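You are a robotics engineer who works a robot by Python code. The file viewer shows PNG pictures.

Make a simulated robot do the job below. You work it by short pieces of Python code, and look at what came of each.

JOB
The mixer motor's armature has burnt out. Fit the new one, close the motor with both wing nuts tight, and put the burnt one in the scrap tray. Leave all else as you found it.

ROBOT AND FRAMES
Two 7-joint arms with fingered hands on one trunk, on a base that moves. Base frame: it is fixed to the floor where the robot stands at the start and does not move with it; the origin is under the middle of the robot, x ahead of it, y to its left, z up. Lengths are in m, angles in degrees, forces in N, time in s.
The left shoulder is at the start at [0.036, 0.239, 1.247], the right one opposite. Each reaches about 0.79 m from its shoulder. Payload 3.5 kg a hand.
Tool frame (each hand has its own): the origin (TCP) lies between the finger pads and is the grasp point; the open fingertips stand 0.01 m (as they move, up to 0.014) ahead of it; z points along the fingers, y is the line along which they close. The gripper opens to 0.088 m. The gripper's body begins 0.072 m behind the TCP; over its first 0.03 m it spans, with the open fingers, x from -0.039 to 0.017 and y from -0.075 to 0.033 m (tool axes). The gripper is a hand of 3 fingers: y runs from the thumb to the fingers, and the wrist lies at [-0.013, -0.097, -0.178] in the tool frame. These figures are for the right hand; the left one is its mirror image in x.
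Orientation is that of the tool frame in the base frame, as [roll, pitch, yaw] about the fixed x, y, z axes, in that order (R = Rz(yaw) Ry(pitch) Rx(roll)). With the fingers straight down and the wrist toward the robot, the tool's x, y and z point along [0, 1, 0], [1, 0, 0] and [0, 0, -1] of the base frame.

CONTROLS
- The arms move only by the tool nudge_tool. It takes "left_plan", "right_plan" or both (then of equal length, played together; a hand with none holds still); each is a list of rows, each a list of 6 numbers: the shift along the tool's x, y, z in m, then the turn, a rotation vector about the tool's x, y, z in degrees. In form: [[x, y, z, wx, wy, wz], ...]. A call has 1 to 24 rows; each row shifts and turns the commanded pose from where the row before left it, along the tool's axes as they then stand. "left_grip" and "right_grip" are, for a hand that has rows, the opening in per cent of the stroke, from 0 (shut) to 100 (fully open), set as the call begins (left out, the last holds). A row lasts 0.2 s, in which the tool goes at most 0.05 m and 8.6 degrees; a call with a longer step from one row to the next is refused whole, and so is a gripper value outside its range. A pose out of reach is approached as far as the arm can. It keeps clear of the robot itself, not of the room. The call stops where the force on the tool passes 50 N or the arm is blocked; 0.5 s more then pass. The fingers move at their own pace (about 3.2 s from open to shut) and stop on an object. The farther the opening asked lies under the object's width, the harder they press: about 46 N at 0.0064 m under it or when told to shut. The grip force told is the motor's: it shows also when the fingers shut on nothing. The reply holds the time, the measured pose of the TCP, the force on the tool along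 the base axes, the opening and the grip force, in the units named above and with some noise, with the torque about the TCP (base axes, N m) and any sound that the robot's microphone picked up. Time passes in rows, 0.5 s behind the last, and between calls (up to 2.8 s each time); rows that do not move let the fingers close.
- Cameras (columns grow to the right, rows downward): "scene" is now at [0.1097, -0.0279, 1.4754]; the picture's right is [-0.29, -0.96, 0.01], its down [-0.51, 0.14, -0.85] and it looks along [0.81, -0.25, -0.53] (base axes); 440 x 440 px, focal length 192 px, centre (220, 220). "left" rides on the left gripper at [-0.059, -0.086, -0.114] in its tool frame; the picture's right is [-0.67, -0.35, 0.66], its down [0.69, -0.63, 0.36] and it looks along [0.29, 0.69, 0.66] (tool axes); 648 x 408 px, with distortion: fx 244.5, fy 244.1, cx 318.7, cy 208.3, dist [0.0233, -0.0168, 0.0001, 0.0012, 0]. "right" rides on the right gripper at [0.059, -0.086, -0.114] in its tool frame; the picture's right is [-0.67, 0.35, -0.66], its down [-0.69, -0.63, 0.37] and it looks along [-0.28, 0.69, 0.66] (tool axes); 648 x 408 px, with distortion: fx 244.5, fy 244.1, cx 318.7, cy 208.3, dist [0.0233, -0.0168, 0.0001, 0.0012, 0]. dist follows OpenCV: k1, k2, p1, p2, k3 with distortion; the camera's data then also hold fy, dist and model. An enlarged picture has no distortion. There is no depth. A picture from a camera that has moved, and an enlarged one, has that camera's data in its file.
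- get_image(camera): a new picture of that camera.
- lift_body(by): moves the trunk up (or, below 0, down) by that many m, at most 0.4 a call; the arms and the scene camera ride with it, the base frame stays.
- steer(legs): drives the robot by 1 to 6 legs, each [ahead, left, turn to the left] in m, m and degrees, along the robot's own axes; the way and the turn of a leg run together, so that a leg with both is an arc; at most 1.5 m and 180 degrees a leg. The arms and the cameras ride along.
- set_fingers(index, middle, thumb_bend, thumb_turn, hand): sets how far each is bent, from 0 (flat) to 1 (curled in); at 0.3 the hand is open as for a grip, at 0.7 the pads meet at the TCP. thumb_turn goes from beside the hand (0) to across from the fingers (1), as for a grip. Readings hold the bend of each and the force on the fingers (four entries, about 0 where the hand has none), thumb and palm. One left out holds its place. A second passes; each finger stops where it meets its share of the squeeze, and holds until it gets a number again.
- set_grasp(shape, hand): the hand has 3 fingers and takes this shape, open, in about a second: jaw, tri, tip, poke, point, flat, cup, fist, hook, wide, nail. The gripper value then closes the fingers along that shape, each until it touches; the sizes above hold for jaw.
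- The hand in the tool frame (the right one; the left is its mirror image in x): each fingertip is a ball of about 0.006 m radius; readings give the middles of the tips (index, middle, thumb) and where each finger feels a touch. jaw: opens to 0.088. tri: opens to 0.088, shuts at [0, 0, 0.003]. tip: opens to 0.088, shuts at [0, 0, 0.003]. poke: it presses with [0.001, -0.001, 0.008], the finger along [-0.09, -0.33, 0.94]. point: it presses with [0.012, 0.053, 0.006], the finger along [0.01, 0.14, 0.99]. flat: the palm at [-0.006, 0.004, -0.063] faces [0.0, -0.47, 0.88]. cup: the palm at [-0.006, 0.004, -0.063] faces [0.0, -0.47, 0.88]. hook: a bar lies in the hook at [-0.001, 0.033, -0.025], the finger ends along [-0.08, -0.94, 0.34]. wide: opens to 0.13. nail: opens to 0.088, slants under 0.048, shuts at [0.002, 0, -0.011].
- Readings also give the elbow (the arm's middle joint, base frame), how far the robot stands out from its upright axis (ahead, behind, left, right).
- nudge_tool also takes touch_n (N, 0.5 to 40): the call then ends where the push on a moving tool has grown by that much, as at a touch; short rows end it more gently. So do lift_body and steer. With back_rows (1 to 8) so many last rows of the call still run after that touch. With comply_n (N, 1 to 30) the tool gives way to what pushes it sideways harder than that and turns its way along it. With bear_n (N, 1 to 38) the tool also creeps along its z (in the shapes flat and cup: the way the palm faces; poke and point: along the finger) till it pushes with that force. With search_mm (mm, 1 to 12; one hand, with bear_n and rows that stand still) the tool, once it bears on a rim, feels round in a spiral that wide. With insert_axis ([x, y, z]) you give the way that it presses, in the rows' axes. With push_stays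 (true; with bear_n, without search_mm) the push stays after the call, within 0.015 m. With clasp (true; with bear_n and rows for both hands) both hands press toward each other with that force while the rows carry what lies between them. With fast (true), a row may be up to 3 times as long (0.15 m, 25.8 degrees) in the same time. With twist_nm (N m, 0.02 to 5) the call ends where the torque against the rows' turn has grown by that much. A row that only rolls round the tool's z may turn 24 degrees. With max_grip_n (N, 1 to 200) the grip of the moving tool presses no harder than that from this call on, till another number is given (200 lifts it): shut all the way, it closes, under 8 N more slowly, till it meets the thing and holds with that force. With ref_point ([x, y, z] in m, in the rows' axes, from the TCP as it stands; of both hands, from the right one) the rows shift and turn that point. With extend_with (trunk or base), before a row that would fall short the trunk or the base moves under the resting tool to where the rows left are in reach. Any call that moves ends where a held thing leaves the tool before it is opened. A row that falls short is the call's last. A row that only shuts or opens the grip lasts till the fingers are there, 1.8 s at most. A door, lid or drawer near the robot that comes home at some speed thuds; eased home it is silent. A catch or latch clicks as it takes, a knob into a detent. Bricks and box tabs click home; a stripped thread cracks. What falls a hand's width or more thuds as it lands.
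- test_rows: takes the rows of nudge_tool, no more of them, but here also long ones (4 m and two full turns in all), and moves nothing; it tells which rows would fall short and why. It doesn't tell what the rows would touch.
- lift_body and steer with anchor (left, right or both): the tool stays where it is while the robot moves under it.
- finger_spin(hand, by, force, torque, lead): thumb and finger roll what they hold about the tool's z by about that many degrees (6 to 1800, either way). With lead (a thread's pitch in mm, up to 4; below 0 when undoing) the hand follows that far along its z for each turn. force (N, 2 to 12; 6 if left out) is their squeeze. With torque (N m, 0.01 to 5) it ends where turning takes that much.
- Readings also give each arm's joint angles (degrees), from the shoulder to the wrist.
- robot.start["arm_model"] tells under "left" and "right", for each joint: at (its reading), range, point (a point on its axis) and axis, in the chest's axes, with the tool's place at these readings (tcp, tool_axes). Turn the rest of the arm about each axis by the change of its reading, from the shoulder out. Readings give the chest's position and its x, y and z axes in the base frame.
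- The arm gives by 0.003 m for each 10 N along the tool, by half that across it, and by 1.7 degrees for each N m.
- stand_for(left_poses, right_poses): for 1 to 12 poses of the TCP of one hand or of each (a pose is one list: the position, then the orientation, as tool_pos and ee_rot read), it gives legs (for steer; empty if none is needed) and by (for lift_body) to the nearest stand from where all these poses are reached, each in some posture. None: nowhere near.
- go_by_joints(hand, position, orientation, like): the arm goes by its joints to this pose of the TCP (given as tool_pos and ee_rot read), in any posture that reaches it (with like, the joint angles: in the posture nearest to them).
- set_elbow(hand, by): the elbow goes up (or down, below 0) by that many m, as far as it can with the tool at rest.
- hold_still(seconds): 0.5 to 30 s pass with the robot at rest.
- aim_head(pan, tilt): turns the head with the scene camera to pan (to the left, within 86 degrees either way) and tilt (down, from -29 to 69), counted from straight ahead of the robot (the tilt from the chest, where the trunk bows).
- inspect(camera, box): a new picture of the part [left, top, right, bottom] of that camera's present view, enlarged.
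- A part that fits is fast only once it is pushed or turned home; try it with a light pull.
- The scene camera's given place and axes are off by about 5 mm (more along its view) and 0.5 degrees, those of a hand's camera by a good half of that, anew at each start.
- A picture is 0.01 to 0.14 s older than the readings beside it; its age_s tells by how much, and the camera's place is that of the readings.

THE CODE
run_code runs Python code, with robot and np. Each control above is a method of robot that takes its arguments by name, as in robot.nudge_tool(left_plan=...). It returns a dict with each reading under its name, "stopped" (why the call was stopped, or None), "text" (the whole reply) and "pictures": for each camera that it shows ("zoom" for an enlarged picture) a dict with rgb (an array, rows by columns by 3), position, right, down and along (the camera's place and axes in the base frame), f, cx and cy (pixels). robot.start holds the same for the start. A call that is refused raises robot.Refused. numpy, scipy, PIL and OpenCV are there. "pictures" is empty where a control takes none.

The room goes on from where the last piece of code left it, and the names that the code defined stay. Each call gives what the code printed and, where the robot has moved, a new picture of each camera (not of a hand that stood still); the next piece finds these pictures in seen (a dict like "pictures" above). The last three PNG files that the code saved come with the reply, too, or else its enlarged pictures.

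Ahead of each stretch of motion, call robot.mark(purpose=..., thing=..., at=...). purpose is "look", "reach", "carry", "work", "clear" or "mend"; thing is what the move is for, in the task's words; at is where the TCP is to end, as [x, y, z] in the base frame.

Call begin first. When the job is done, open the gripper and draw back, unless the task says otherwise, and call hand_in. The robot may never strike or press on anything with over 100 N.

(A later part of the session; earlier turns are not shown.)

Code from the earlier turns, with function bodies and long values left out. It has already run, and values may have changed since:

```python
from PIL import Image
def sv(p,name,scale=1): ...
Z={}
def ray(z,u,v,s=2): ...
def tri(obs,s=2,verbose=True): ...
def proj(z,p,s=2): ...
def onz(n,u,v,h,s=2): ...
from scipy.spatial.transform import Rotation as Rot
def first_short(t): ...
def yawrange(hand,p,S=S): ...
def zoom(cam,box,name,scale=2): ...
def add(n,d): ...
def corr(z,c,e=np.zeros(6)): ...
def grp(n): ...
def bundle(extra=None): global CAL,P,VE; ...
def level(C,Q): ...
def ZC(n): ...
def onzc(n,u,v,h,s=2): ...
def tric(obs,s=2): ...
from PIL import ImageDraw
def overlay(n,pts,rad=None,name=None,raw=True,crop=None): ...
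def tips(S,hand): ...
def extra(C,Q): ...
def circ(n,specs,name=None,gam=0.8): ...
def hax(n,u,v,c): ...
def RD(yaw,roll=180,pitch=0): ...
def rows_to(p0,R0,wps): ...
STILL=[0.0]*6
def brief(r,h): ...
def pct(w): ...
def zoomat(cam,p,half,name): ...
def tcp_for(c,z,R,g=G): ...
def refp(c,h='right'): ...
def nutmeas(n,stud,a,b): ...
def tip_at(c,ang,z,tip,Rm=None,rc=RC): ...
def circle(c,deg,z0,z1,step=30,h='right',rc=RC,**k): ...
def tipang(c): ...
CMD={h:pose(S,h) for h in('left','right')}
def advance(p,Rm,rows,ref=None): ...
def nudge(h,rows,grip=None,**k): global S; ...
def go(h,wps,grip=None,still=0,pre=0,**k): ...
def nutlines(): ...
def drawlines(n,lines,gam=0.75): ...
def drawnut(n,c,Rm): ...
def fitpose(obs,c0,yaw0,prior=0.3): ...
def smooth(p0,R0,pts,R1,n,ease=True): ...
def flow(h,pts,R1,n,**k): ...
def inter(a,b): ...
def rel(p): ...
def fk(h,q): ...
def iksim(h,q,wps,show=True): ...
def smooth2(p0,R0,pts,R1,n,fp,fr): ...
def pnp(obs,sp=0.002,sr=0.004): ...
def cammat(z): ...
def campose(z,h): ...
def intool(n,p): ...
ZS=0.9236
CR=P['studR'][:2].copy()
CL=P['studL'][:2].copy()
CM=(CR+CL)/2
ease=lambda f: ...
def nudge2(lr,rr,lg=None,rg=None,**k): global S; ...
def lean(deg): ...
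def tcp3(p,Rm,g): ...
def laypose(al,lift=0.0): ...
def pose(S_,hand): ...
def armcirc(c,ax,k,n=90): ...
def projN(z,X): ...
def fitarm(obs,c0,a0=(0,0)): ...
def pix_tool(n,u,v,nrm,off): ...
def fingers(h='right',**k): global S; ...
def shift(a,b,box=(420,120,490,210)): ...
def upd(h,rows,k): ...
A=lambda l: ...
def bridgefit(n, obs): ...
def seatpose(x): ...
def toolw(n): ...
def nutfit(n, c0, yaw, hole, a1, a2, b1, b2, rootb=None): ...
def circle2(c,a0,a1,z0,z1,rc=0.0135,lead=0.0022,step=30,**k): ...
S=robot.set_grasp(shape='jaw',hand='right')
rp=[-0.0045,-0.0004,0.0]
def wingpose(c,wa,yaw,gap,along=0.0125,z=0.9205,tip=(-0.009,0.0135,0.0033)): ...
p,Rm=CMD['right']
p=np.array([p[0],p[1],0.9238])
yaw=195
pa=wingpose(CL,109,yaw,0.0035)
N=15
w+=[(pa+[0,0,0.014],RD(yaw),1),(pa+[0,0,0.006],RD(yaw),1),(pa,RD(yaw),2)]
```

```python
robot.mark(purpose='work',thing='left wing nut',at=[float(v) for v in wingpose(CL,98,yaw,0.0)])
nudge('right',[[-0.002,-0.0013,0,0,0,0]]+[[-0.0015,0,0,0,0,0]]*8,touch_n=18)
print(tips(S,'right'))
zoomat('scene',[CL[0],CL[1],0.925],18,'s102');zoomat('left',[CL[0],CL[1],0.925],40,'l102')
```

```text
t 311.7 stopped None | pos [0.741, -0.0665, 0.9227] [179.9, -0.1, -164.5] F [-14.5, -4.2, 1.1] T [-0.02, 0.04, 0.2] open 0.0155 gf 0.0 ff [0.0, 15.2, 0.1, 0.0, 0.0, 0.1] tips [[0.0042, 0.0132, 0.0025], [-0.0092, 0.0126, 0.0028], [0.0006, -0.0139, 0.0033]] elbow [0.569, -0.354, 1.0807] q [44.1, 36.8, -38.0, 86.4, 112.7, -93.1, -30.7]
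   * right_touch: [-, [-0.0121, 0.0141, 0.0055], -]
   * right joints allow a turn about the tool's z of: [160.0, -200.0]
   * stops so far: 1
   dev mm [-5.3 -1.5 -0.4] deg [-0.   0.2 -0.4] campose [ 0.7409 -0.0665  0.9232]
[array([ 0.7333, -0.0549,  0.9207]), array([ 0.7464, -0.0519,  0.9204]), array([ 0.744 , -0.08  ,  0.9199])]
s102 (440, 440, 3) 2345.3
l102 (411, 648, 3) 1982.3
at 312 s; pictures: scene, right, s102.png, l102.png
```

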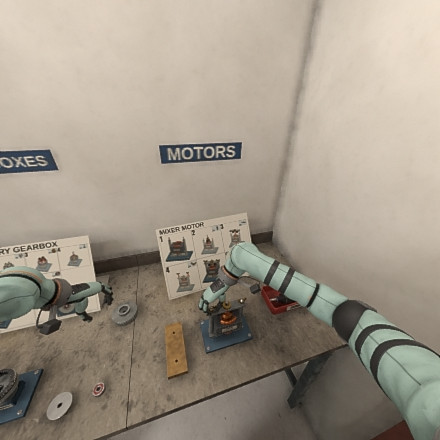

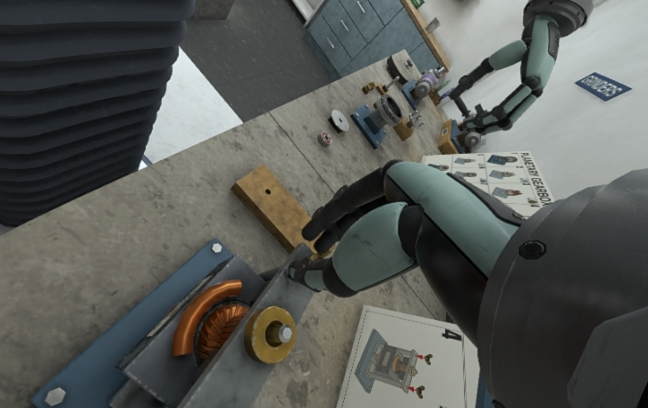

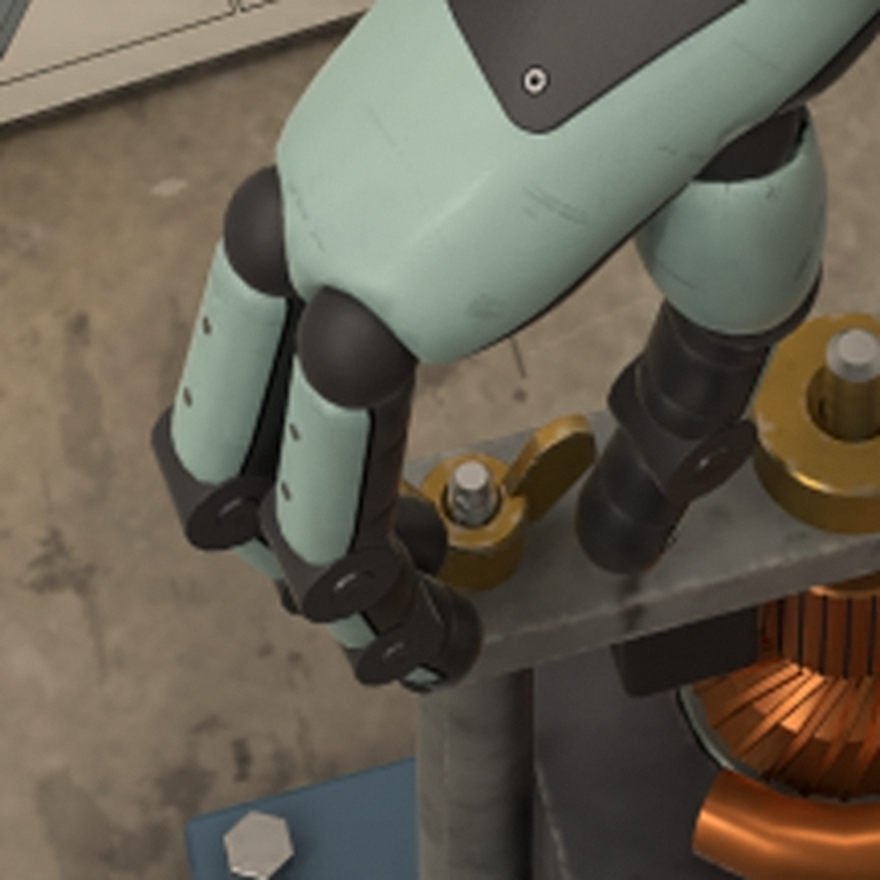

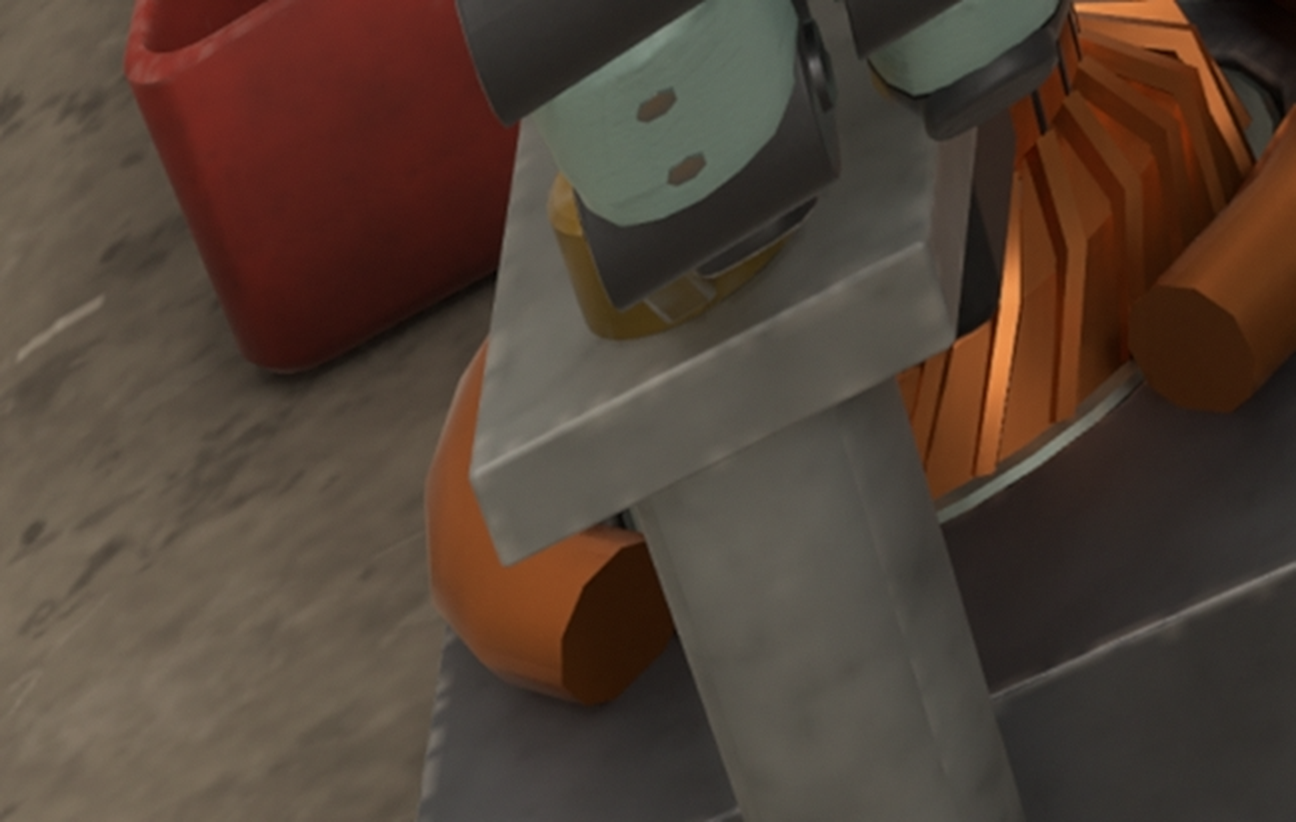

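```python
nudge('right',[[-0.0012,0.0002,0,0,0,0]]*3,touch_n=10)
print(tips(S,'right'))
zoomat('scene',[CL[0],CL[1],0.925],18,'s103');zoomat('left',[CL[0],CL[1],0.925],40,'l103')
```

```text
t 312.6 stopped None | pos [0.7415, -0.064, 0.9231] [-179.9, -0.3, -164.6] F [-20.8, -6.1, -0.1] T [-0.02, 0.17, 0.24] open 0.0155 gf 0.0 ff [0.0, 21.6, 0.0, 0.1, 0.0, 0.0] tips [[0.0042, 0.0132, 0.0025], [-0.0092, 0.0126, 0.0028], [0.0006, -0.0139, 0.0033]] elbow [0.5739, -0.3487, 1.0806] q [44.5, 36.5, -38.2, 85.5, 113.0, -93.4, -31.0]
   * right_touch: [-, [-0.0123, 0.0121, 0.0065], -]
   * right joints allow a turn about the tool's z of: [160.0, -200.0]
   * stops so far: 1
   dev mm [-6.4 -2.6 -0.2] deg [-0.   0.3 -0.3] campose [ 0.741  -0.0666  0.9233]
[array([ 0.7334, -0.055 ,  0.9208]), array([ 0.7465, -0.052 ,  0.9204]), array([ 0.7441, -0.0802,  0.92  ])]
s103 (440, 440, 3) 2345.3
l103 (411, 648, 3) 1982.3
at 313 s; pictures: scene, s103.png, l103.png
```

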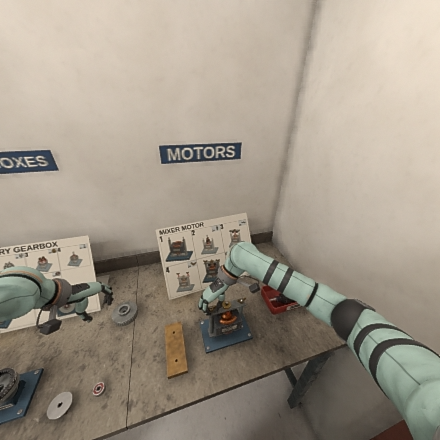

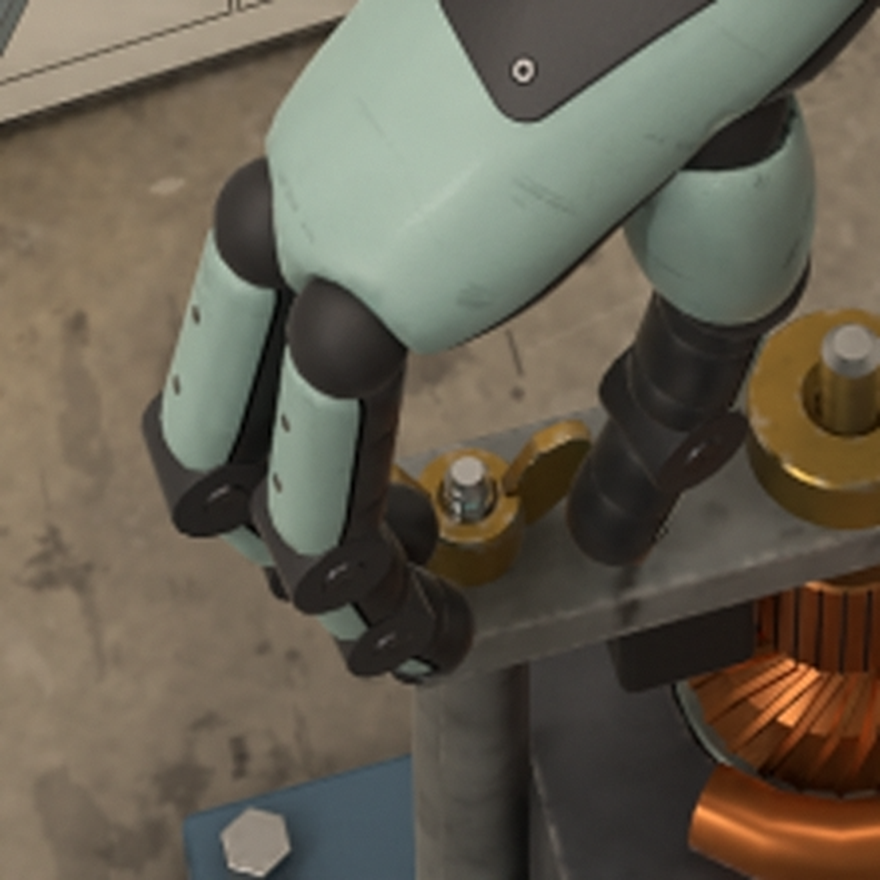

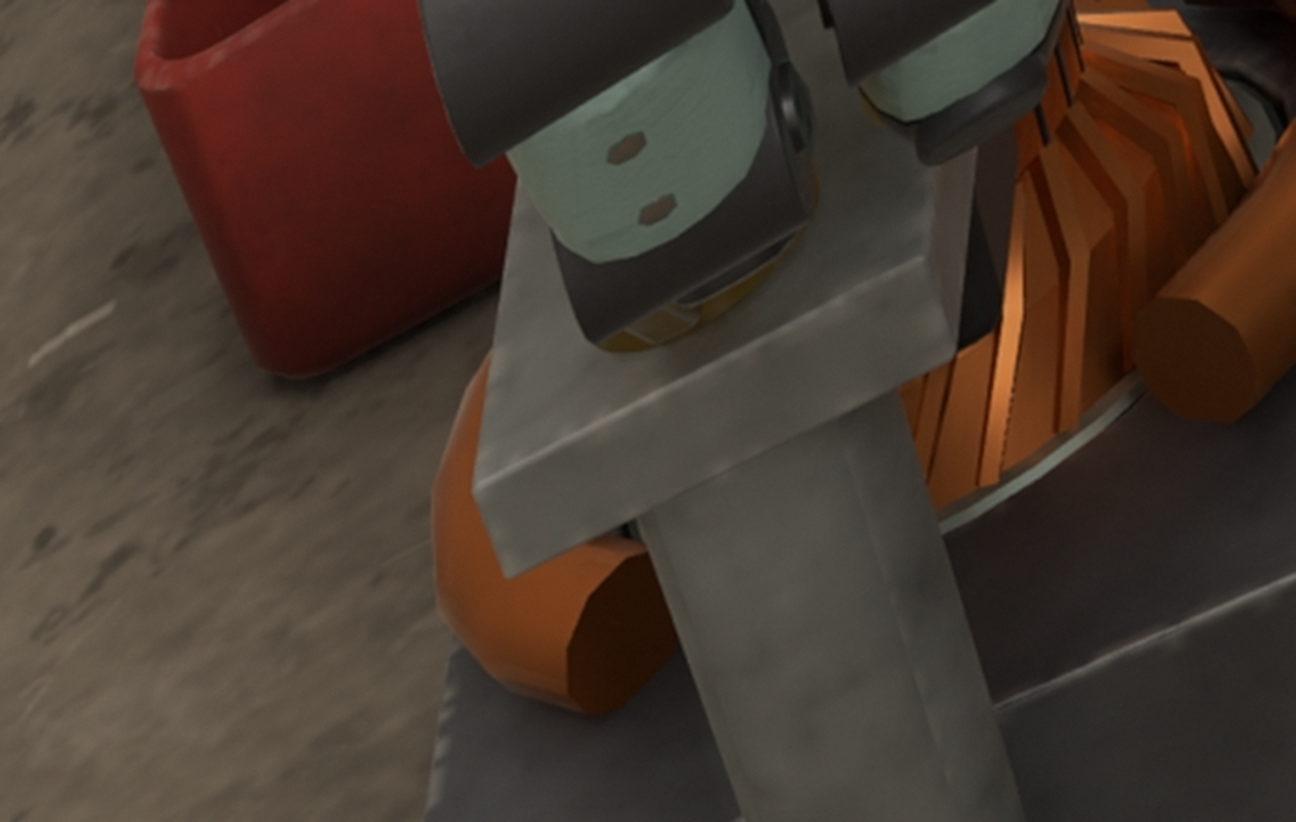

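```python
pnp([('studL','s103',(467,470)),('shaft','s103',(852,343))],sr=0.001)
pnp([('studL','s101',(479,462))],sr=0.001)
def wingtop(n,c,angs,crop,name):
    im=Image.fromarray(Z[n]['rgb'].astype(np.uint8));K=8;im=im.resize((im.width*K,im.height*K),Image.LANCZOS);d=ImageDraw.Draw(im);z=ZC(n)
    for a,col in zip(angs,['red','lime','cyan']):
        Rz=Rot.from_euler('z',a,degrees=True).as_matrix()
        for l in nutlines()[:4]:d.line([tuple(proj(z,Rz@p+np.r_[c,0.9185])*K/2) for p in l],fill=col)
    im.crop([v*K//2 for v in crop]).save(name)
wingtop('s103',CL,[98.6],(380,390,620,590),'w103.png');wingtop('s101',CL,[109],(390,370,630,570),'w101.png')
sv(Z['s2'],'s2.png',2)
```

```text
at 313 s; pictures: w103.png, w101.png, s2.png
```

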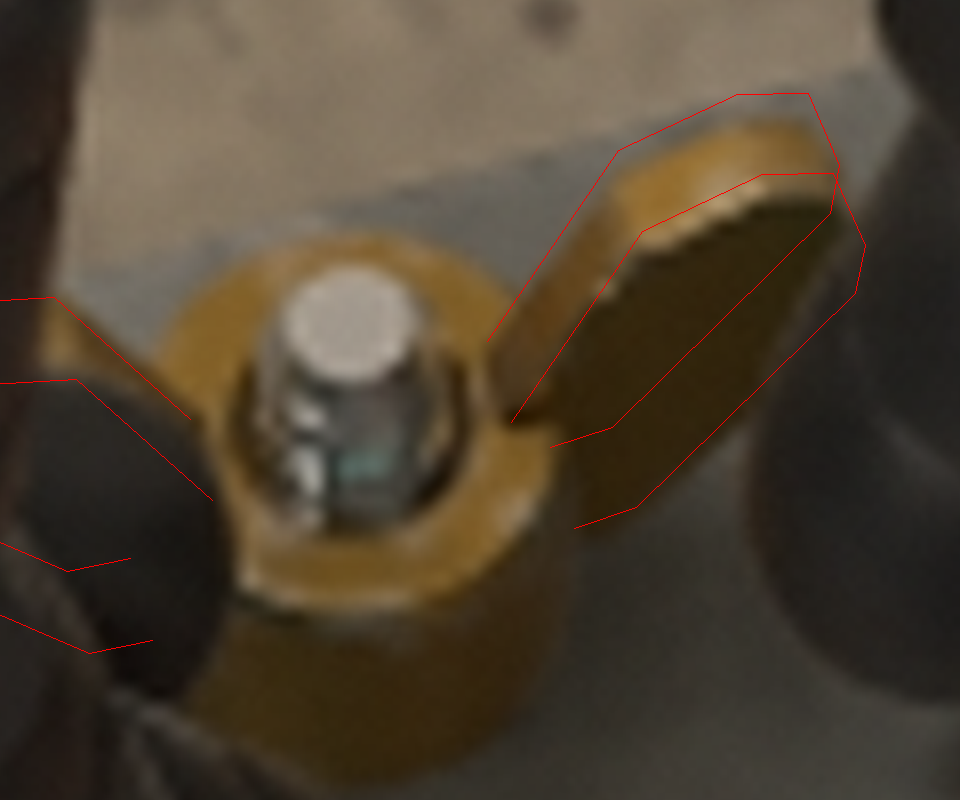

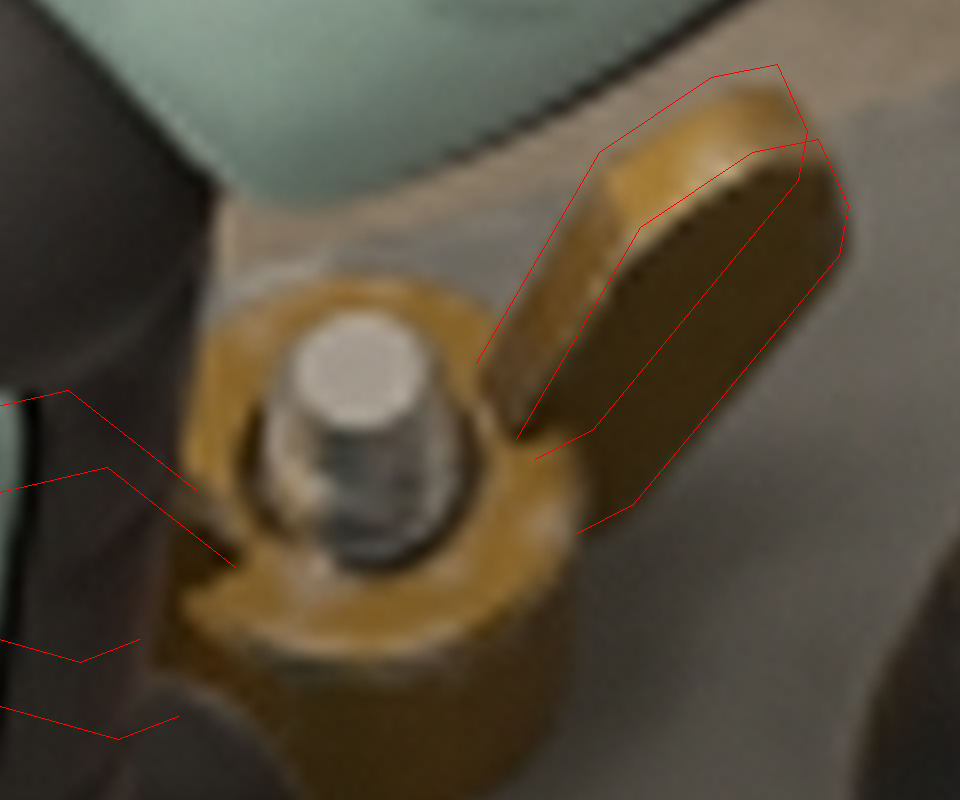

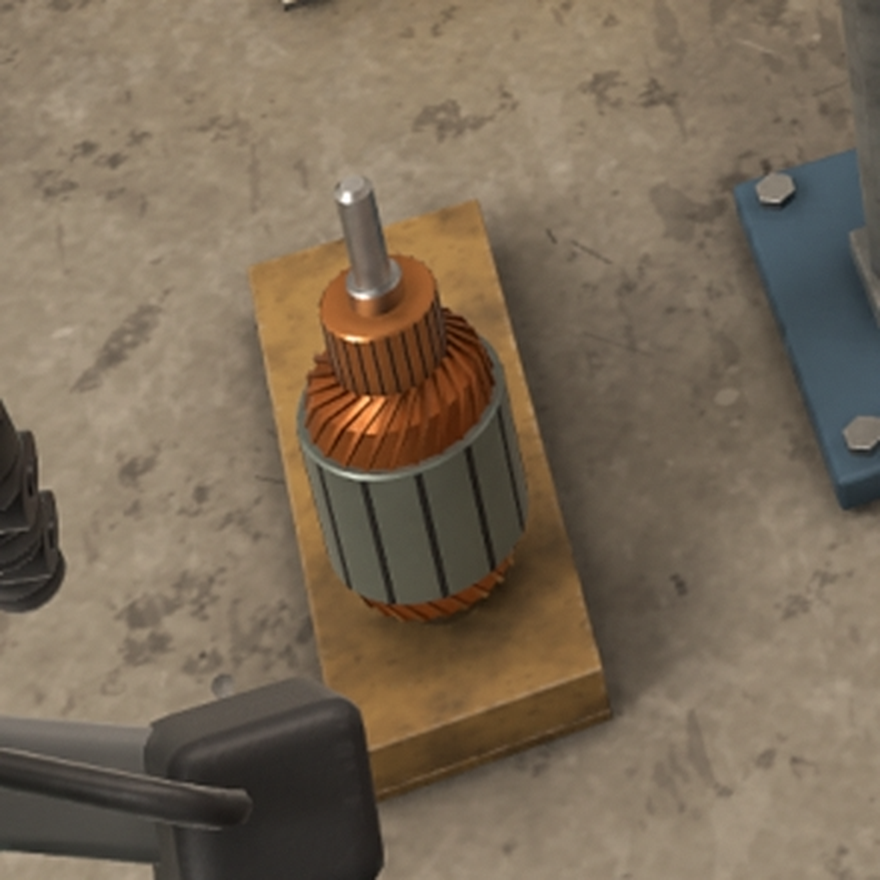

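```python
Ry=RD(195)
p=np.array([0.7332,-0.0673,0.9236])+Ry@np.array([-0.0176,-0.0007,0]);CMD['right']=(p,Ry)
yawb=191;pb=wingpose(CR,103.5,yawb,0.0035,along=0.0122)
robot.mark(purpose='reach',thing='right wing nut',at=[float(v) for v in pb])
p1=p+Ry@np.array([0.012,0,0])
w=[(p1,Ry,2)]+smooth(p1,Ry,[p1+[-0.002,0,0.024],(p1+pb)/2+[-0.003,0,0.025],pb+[0,0,0.024],pb],RD(yawb),11)
o=iksim('right',S['right_joint angles'],w);print(rel(o[-1][1]))
go('right',w)
print(tips(S,'right'))
zoomat('scene',[CM[0],CM[1],0.92],26,'s104');zoomat('left',[CL[0],CL[1],0.925],40,'l104');zoomat('right',[CL[0],CL[1],ZS],30,'r104')
```

```text
elbow rel y min -0.429 last [ 0.5358 -0.4138  1.0912] q [ 37.  48. -31.  87. 119. -95. -37.]
[ 0.2049 -0.4278]
t 315.7 stopped None | pos [0.7479, -0.1698, 0.9236] [179.7, -0.1, -168.9] F [-0.5, -0.3, -0.3] T [0.0, -0.01, -0.01] open 0.0155 gf 0.1 ff [0.0, 0.0, 0.0, 0.1, 0.0, 0.0] tips [[0.0042, 0.0132, 0.0025], [-0.0099, 0.0131, 0.0026], [0.0006, -0.0139, 0.0033]] elbow [0.5338, -0.42, 1.089] q [35.4, 48.4, -30.4, 89.5, 119.3, -94.6, -36.8]
   * right joints allow a turn about the tool's z of: [180.0, -200.0]
   * stops so far: 1
   dev mm [-1.6 -0.4 -0.6] deg [-0.3 -0.  -0.1] campose [ 0.747  -0.1697  0.9232]
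[array([ 0.7403, -0.1575,  0.9207]), array([ 0.7541, -0.1549,  0.9206]), array([ 0.749 , -0.1834,  0.9198])]
s104 (440, 440, 3) 1623.7
l104 (411, 648, 3) 1980.1
r104 (411, 648, 3) 1671.7
at 316 s; pictures: scene, right, s104.png, l104.png, r104.png
```

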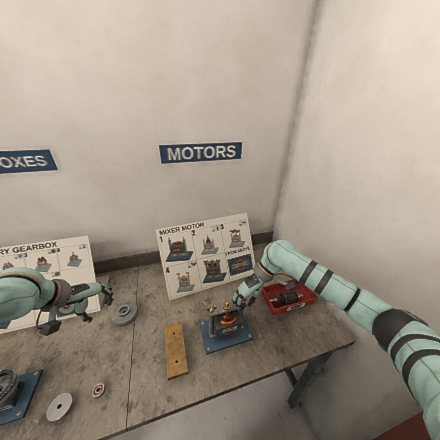

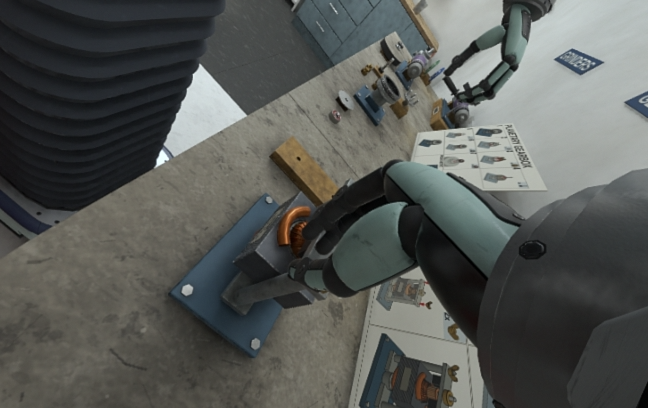

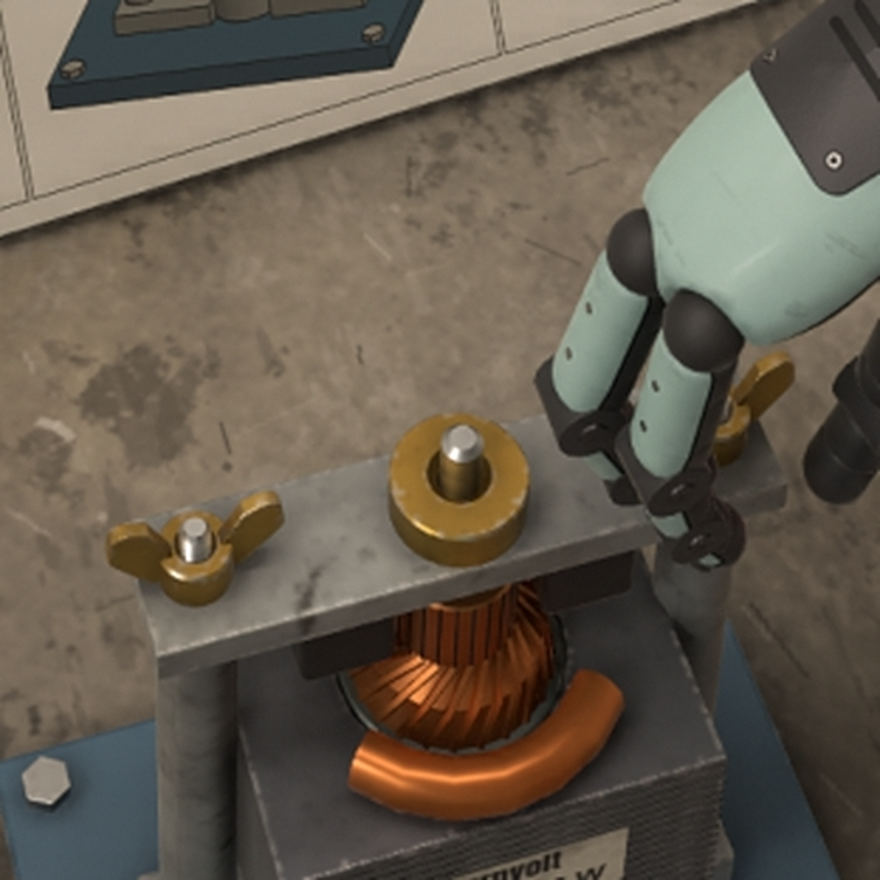

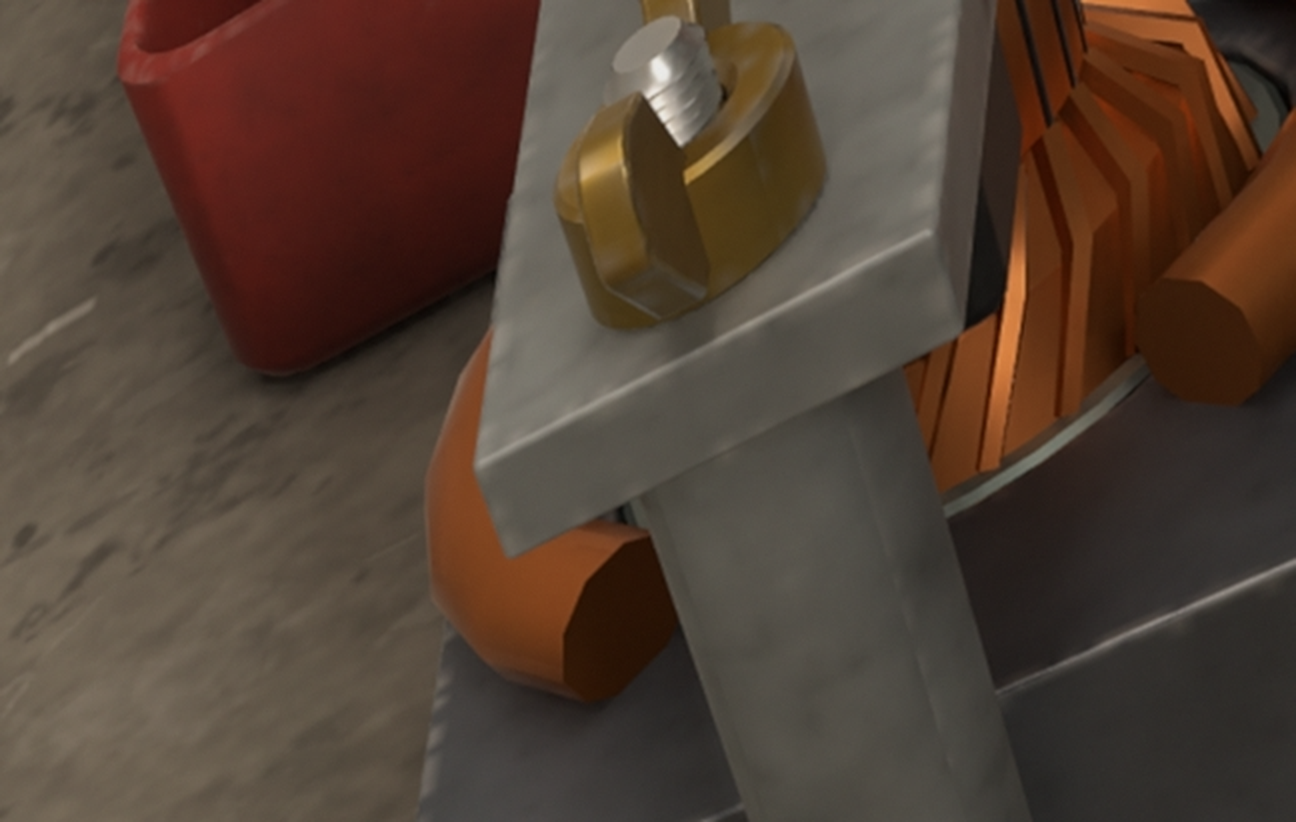

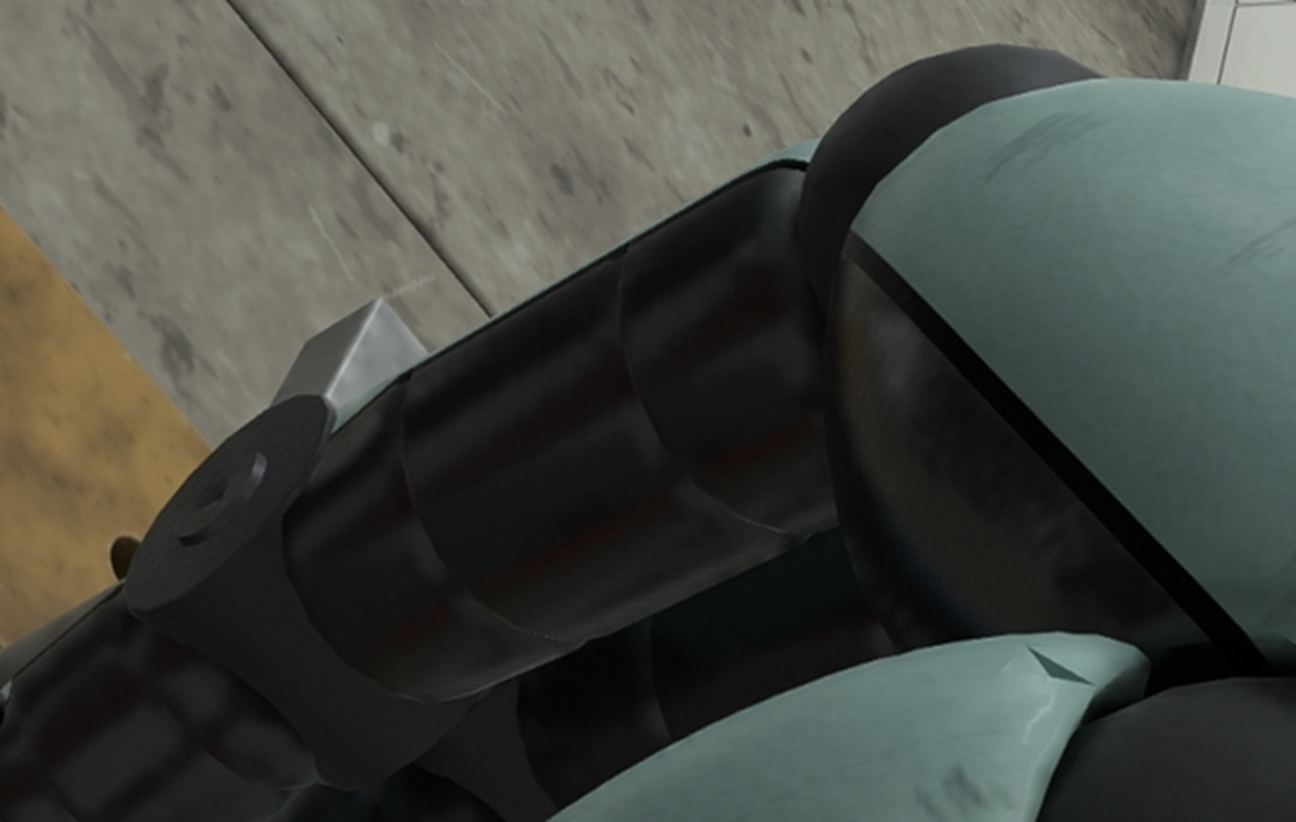

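```python
robot.mark(purpose='work',thing='right wing nut',at=[float(v) for v in wingpose(CR,96,yawb,0.0)])
zoomat('scene',[CR[0],CR[1],0.925],18,'s105')
pc,Rc=CMD['right']
rows=[[-0.002,0.0008,0,0,0,0]]+[[-0.0015,0,0,0,0,0]]*9
nudge('right',rows,touch_n=24)
PTRUE=advance(pc,Rc,rows,None)
print(tips(S,'right'))
zoomat('scene',[CR[0],CR[1],0.925],18,'s106')
```

```text
s105 (440, 440, 3) 2345.3
t 318.2 stopped None | pos [0.7583, -0.1679, 0.9237] [179.8, -0.2, -168.4] F [-15.5, -2.4, 0.6] T [-0.02, 0.09, 0.19] open 0.0149 gf 0.0 ff [0.0, 15.1, 0.1, 0.0, 0.2, 0.0] tips [[0.0042, 0.0132, 0.0025], [-0.0095, 0.0135, 0.004], [0.0006, -0.0139, 0.0033]] elbow [0.5454, -0.408, 1.0906] q [38.0, 46.9, -31.2, 85.1, 120.2, -96.0, -38.1]
   * right_touch: [-, [-0.0118, 0.0135, 0.0065], -]
   * right joints allow a turn about the tool's z of: [180.0, -200.0]
   * stops so far: 1
   dev mm [-6.5 -2.9 -0.1] deg [-0.1  0.2 -0.4] campose [ 0.7565 -0.1686  0.9235]
[array([ 0.7498, -0.1564,  0.921 ]), array([ 0.7632, -0.1534,  0.9195]), array([ 0.7587, -0.1823,  0.9201])]
s106 (440, 440, 3) 2345.3
at 318 s; pictures: scene, right, s105.png, s106.png
```

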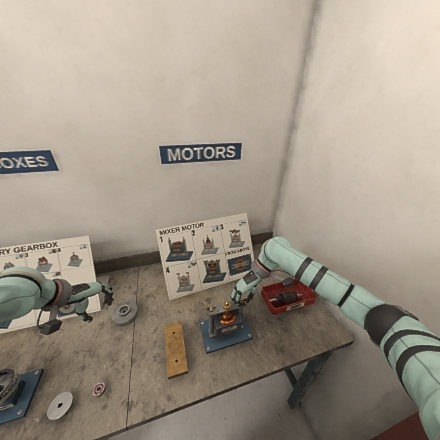

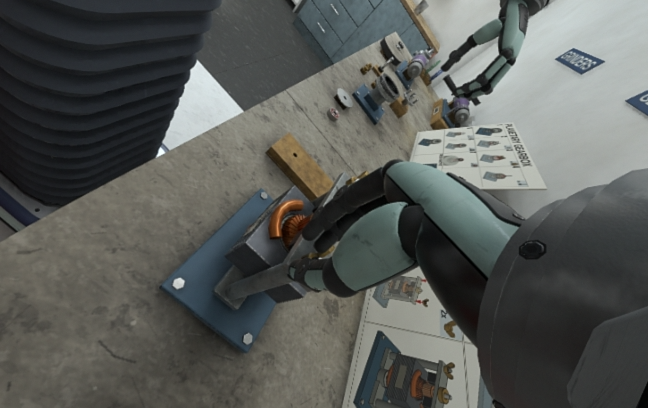

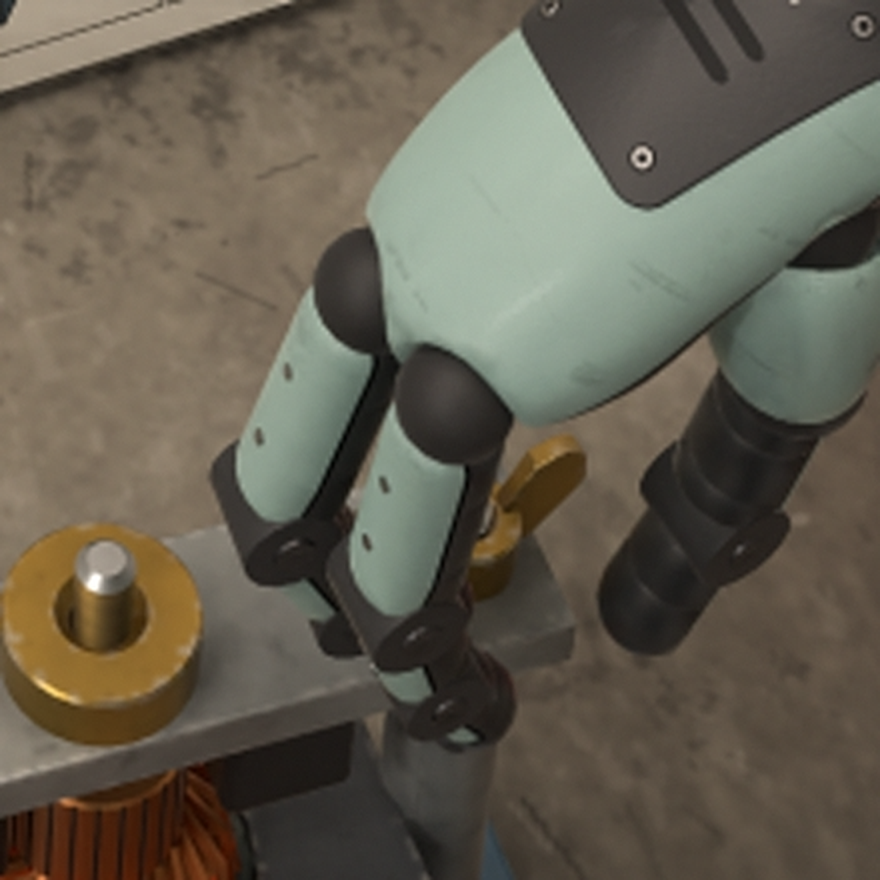

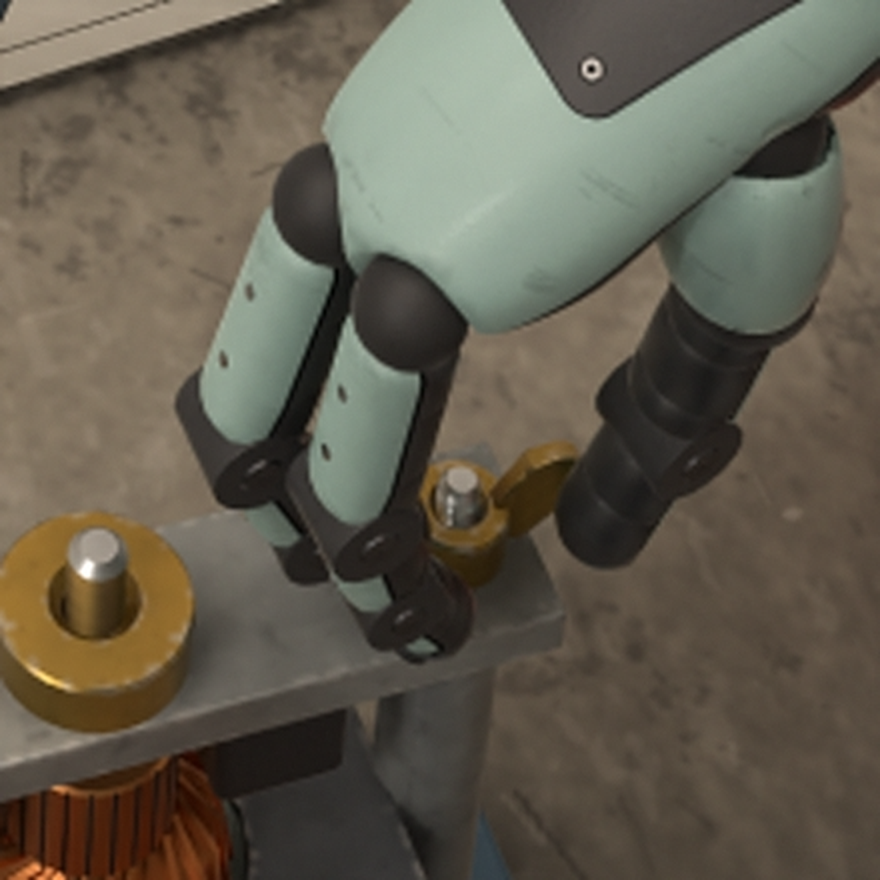

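```python
rows=[[-0.0013,0,0,0,0,2.5]]*3;rp=[-0.0095,0.0135,0.0]
nudge('right',rows,ref_point=rp,touch_n=10)
PTRUE=advance(*PTRUE,rows,rp)
print(tips(S,'right'),PTRUE[0])
zoomat('scene',[CR[0],CR[1],0.925],18,'s107')
```

```text
t 319.4 stopped None | pos [0.7575, -0.1641, 0.9233] [-180.0, -0.2, -175.9] F [-21.5, -0.8, -1.5] T [0.01, 0.2, 0.24] open 0.015 gf 0.1 ff [0.0, 21.3, 0.0, 0.0, 0.6, 0.0] tips [[0.0042, 0.0132, 0.0025], [-0.01, 0.0121, 0.0026], [0.0006, -0.0139, 0.0033]] elbow [0.5379, -0.4133, 1.0875] q [35.9, 47.5, -30.4, 88.4, 115.1, -90.6, -32.6]
   * right_touch: [-, [-0.0136, 0.0115, 0.0077], [-0.0065, -0.0163, -0.0009]]
   * right joints allow a turn about the tool's z of: [180.0, -200.0]
   * stops so far: 1
   dev mm [-0.8  2.1  0.9] deg [ 0.2 -0.  -0.3] campose [ 0.7576 -0.1649  0.9244]
[array([ 0.7525, -0.152 ,  0.9219]), array([ 0.7667, -0.1521,  0.9218]), array([ 0.758 , -0.1788,  0.9211])] [ 0.7649 -0.1641  0.9236]
s107 (440, 440, 3) 2345.3
at 319 s; pictures: scene, right, s107.png
```

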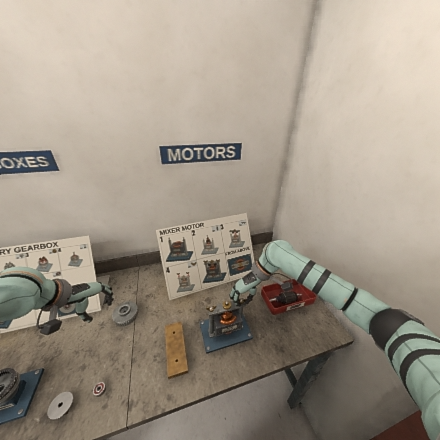

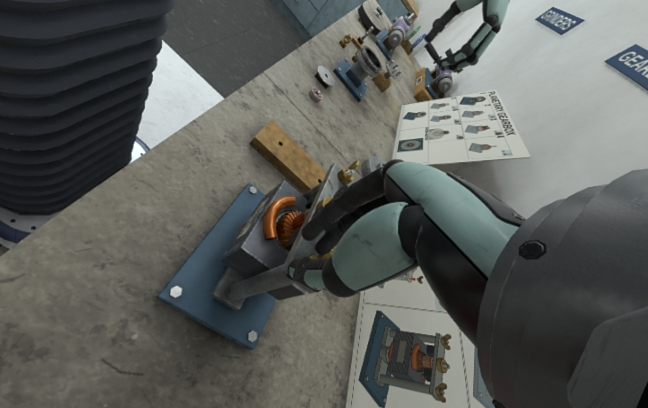

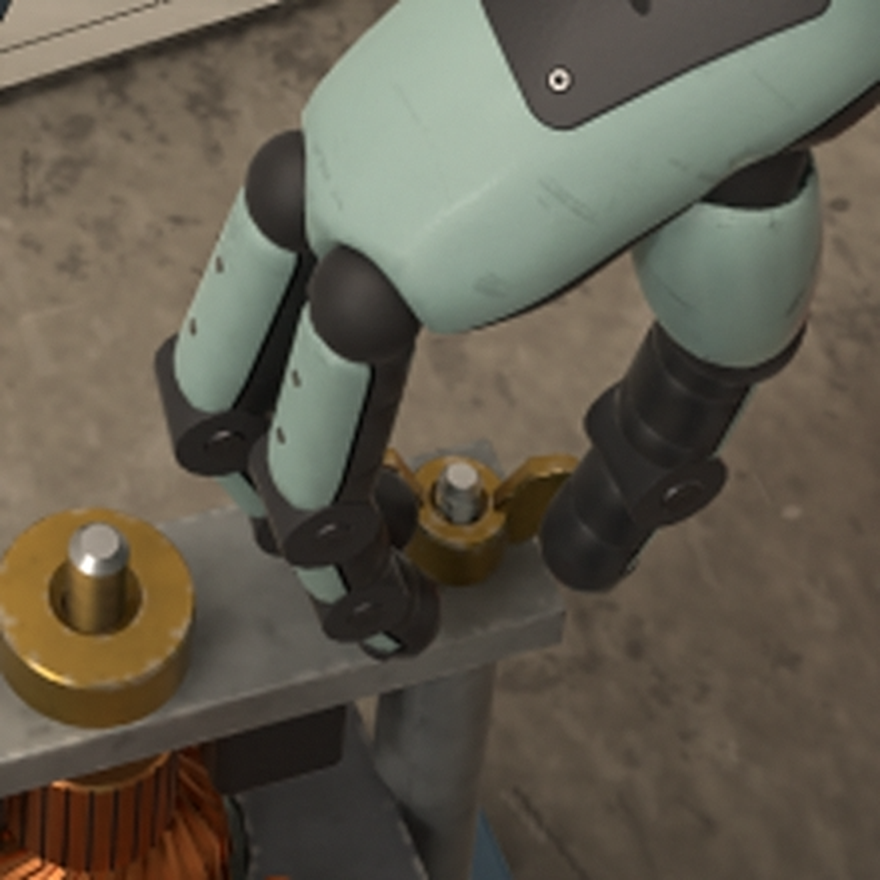

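```python
pm,Rm=pose(S,'right')
w=[(pm,RD(184-a),1) for a in(6,12,18,24)]
pa=wingpose(CL,97,180,0.003)
w+=[(pm+[-0.005,0,0.022],RD(160),1),(pa+[0,0,0.022],RD(180),1),(pa,RD(180),1),(pa+[0.008,0,0],RD(168),1)]
o=iksim('right',S['right_joint angles'],w);print([rel(e).round(3) for _,e in o])
pnp([('studR','s107',(460,475))],sr=0.001)
wingtop('s107',CR,[85],(360,400,600,600),'w107.png')
```

```text
elbow rel y min -0.449 last [ 0.5422 -0.3731  1.0669] q [ 37.  39. -37.  98.  91. -79.  -5.]
[array([ 0.195, -0.431]), array([ 0.187, -0.435]), array([ 0.18 , -0.439]), array([ 0.174, -0.442]), array([ 0.175, -0.449]), array([ 0.23 , -0.389]), array([ 0.224, -0.385]), array([ 0.217, -0.388])]
at 319 s; pictures: w107.png
```

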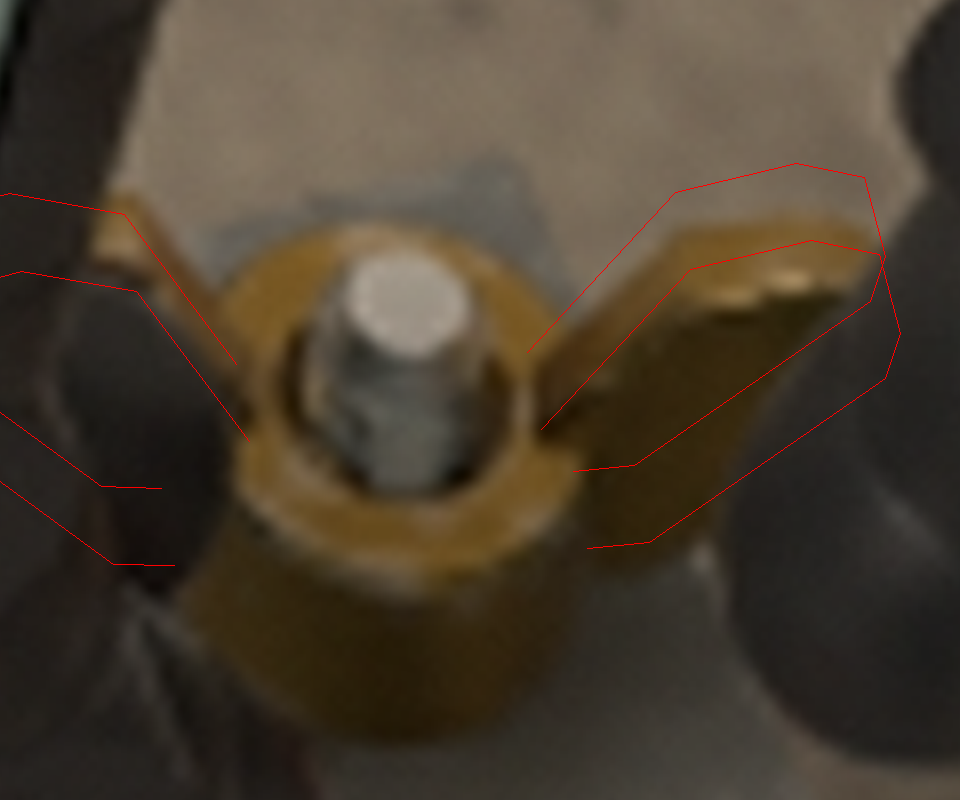

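```python
rows=[[-0.0011,0,0,0,0,4.5]]*5;rp=[-0.003,0.004,0.0]
nudge('right',rows,ref_point=rp,touch_n=15)
PTRUE=advance(*PTRUE,rows,rp)
print(tips(S,'right'),PTRUE[0])
def torq(c):
    p=pose(S,'right')[0];F=S['right_force'];return S['right_torque'][2]+(p[0]-c[0])*F[1]-(p[1]-c[1])*F[0]
print(torq(CR))
zoomat('scene',[CR[0],CR[1],0.925],18,'s108')
```

```text
t 320.8 stopped None | pos [0.7579, -0.1589, 0.9236] [179.9, -0.4, 161.7] F [-28.3, 5.3, -3.9] T [0.01, 0.23, 0.29] open 0.0149 gf 0.1 ff [0.1, 27.6, 0.0, 0.0, 0.0, 0.0] tips [[0.0042, 0.0132, 0.0025], [-0.0076, 0.0118, 0.0029], [0.0006, -0.0139, 0.0033]] elbow [0.5136, -0.4324, 1.0841] q [30.6, 49.7, -29.2, 98.0, 98.5, -77.1, -11.2]
   * right_touch: [-, [-0.0115, 0.0109, 0.0072], -]
   * right joints allow a turn about the tool's z of: [150.0, -230.0]
   * stops so far: 1
   dev mm [-4.2  7.2  0.7] deg [-0.1  0.4 -0.2] campose [ 0.758  -0.158   0.9246]
[array([ 0.7581, -0.1441,  0.9221]), array([ 0.7689, -0.1492,  0.9216]), array([ 0.7531, -0.171 ,  0.9213])] [ 0.769  -0.1632  0.9236]
0.39281107505825386
s108 (440, 440, 3) 2345.3
at 321 s; pictures: scene, right, s108.png
```

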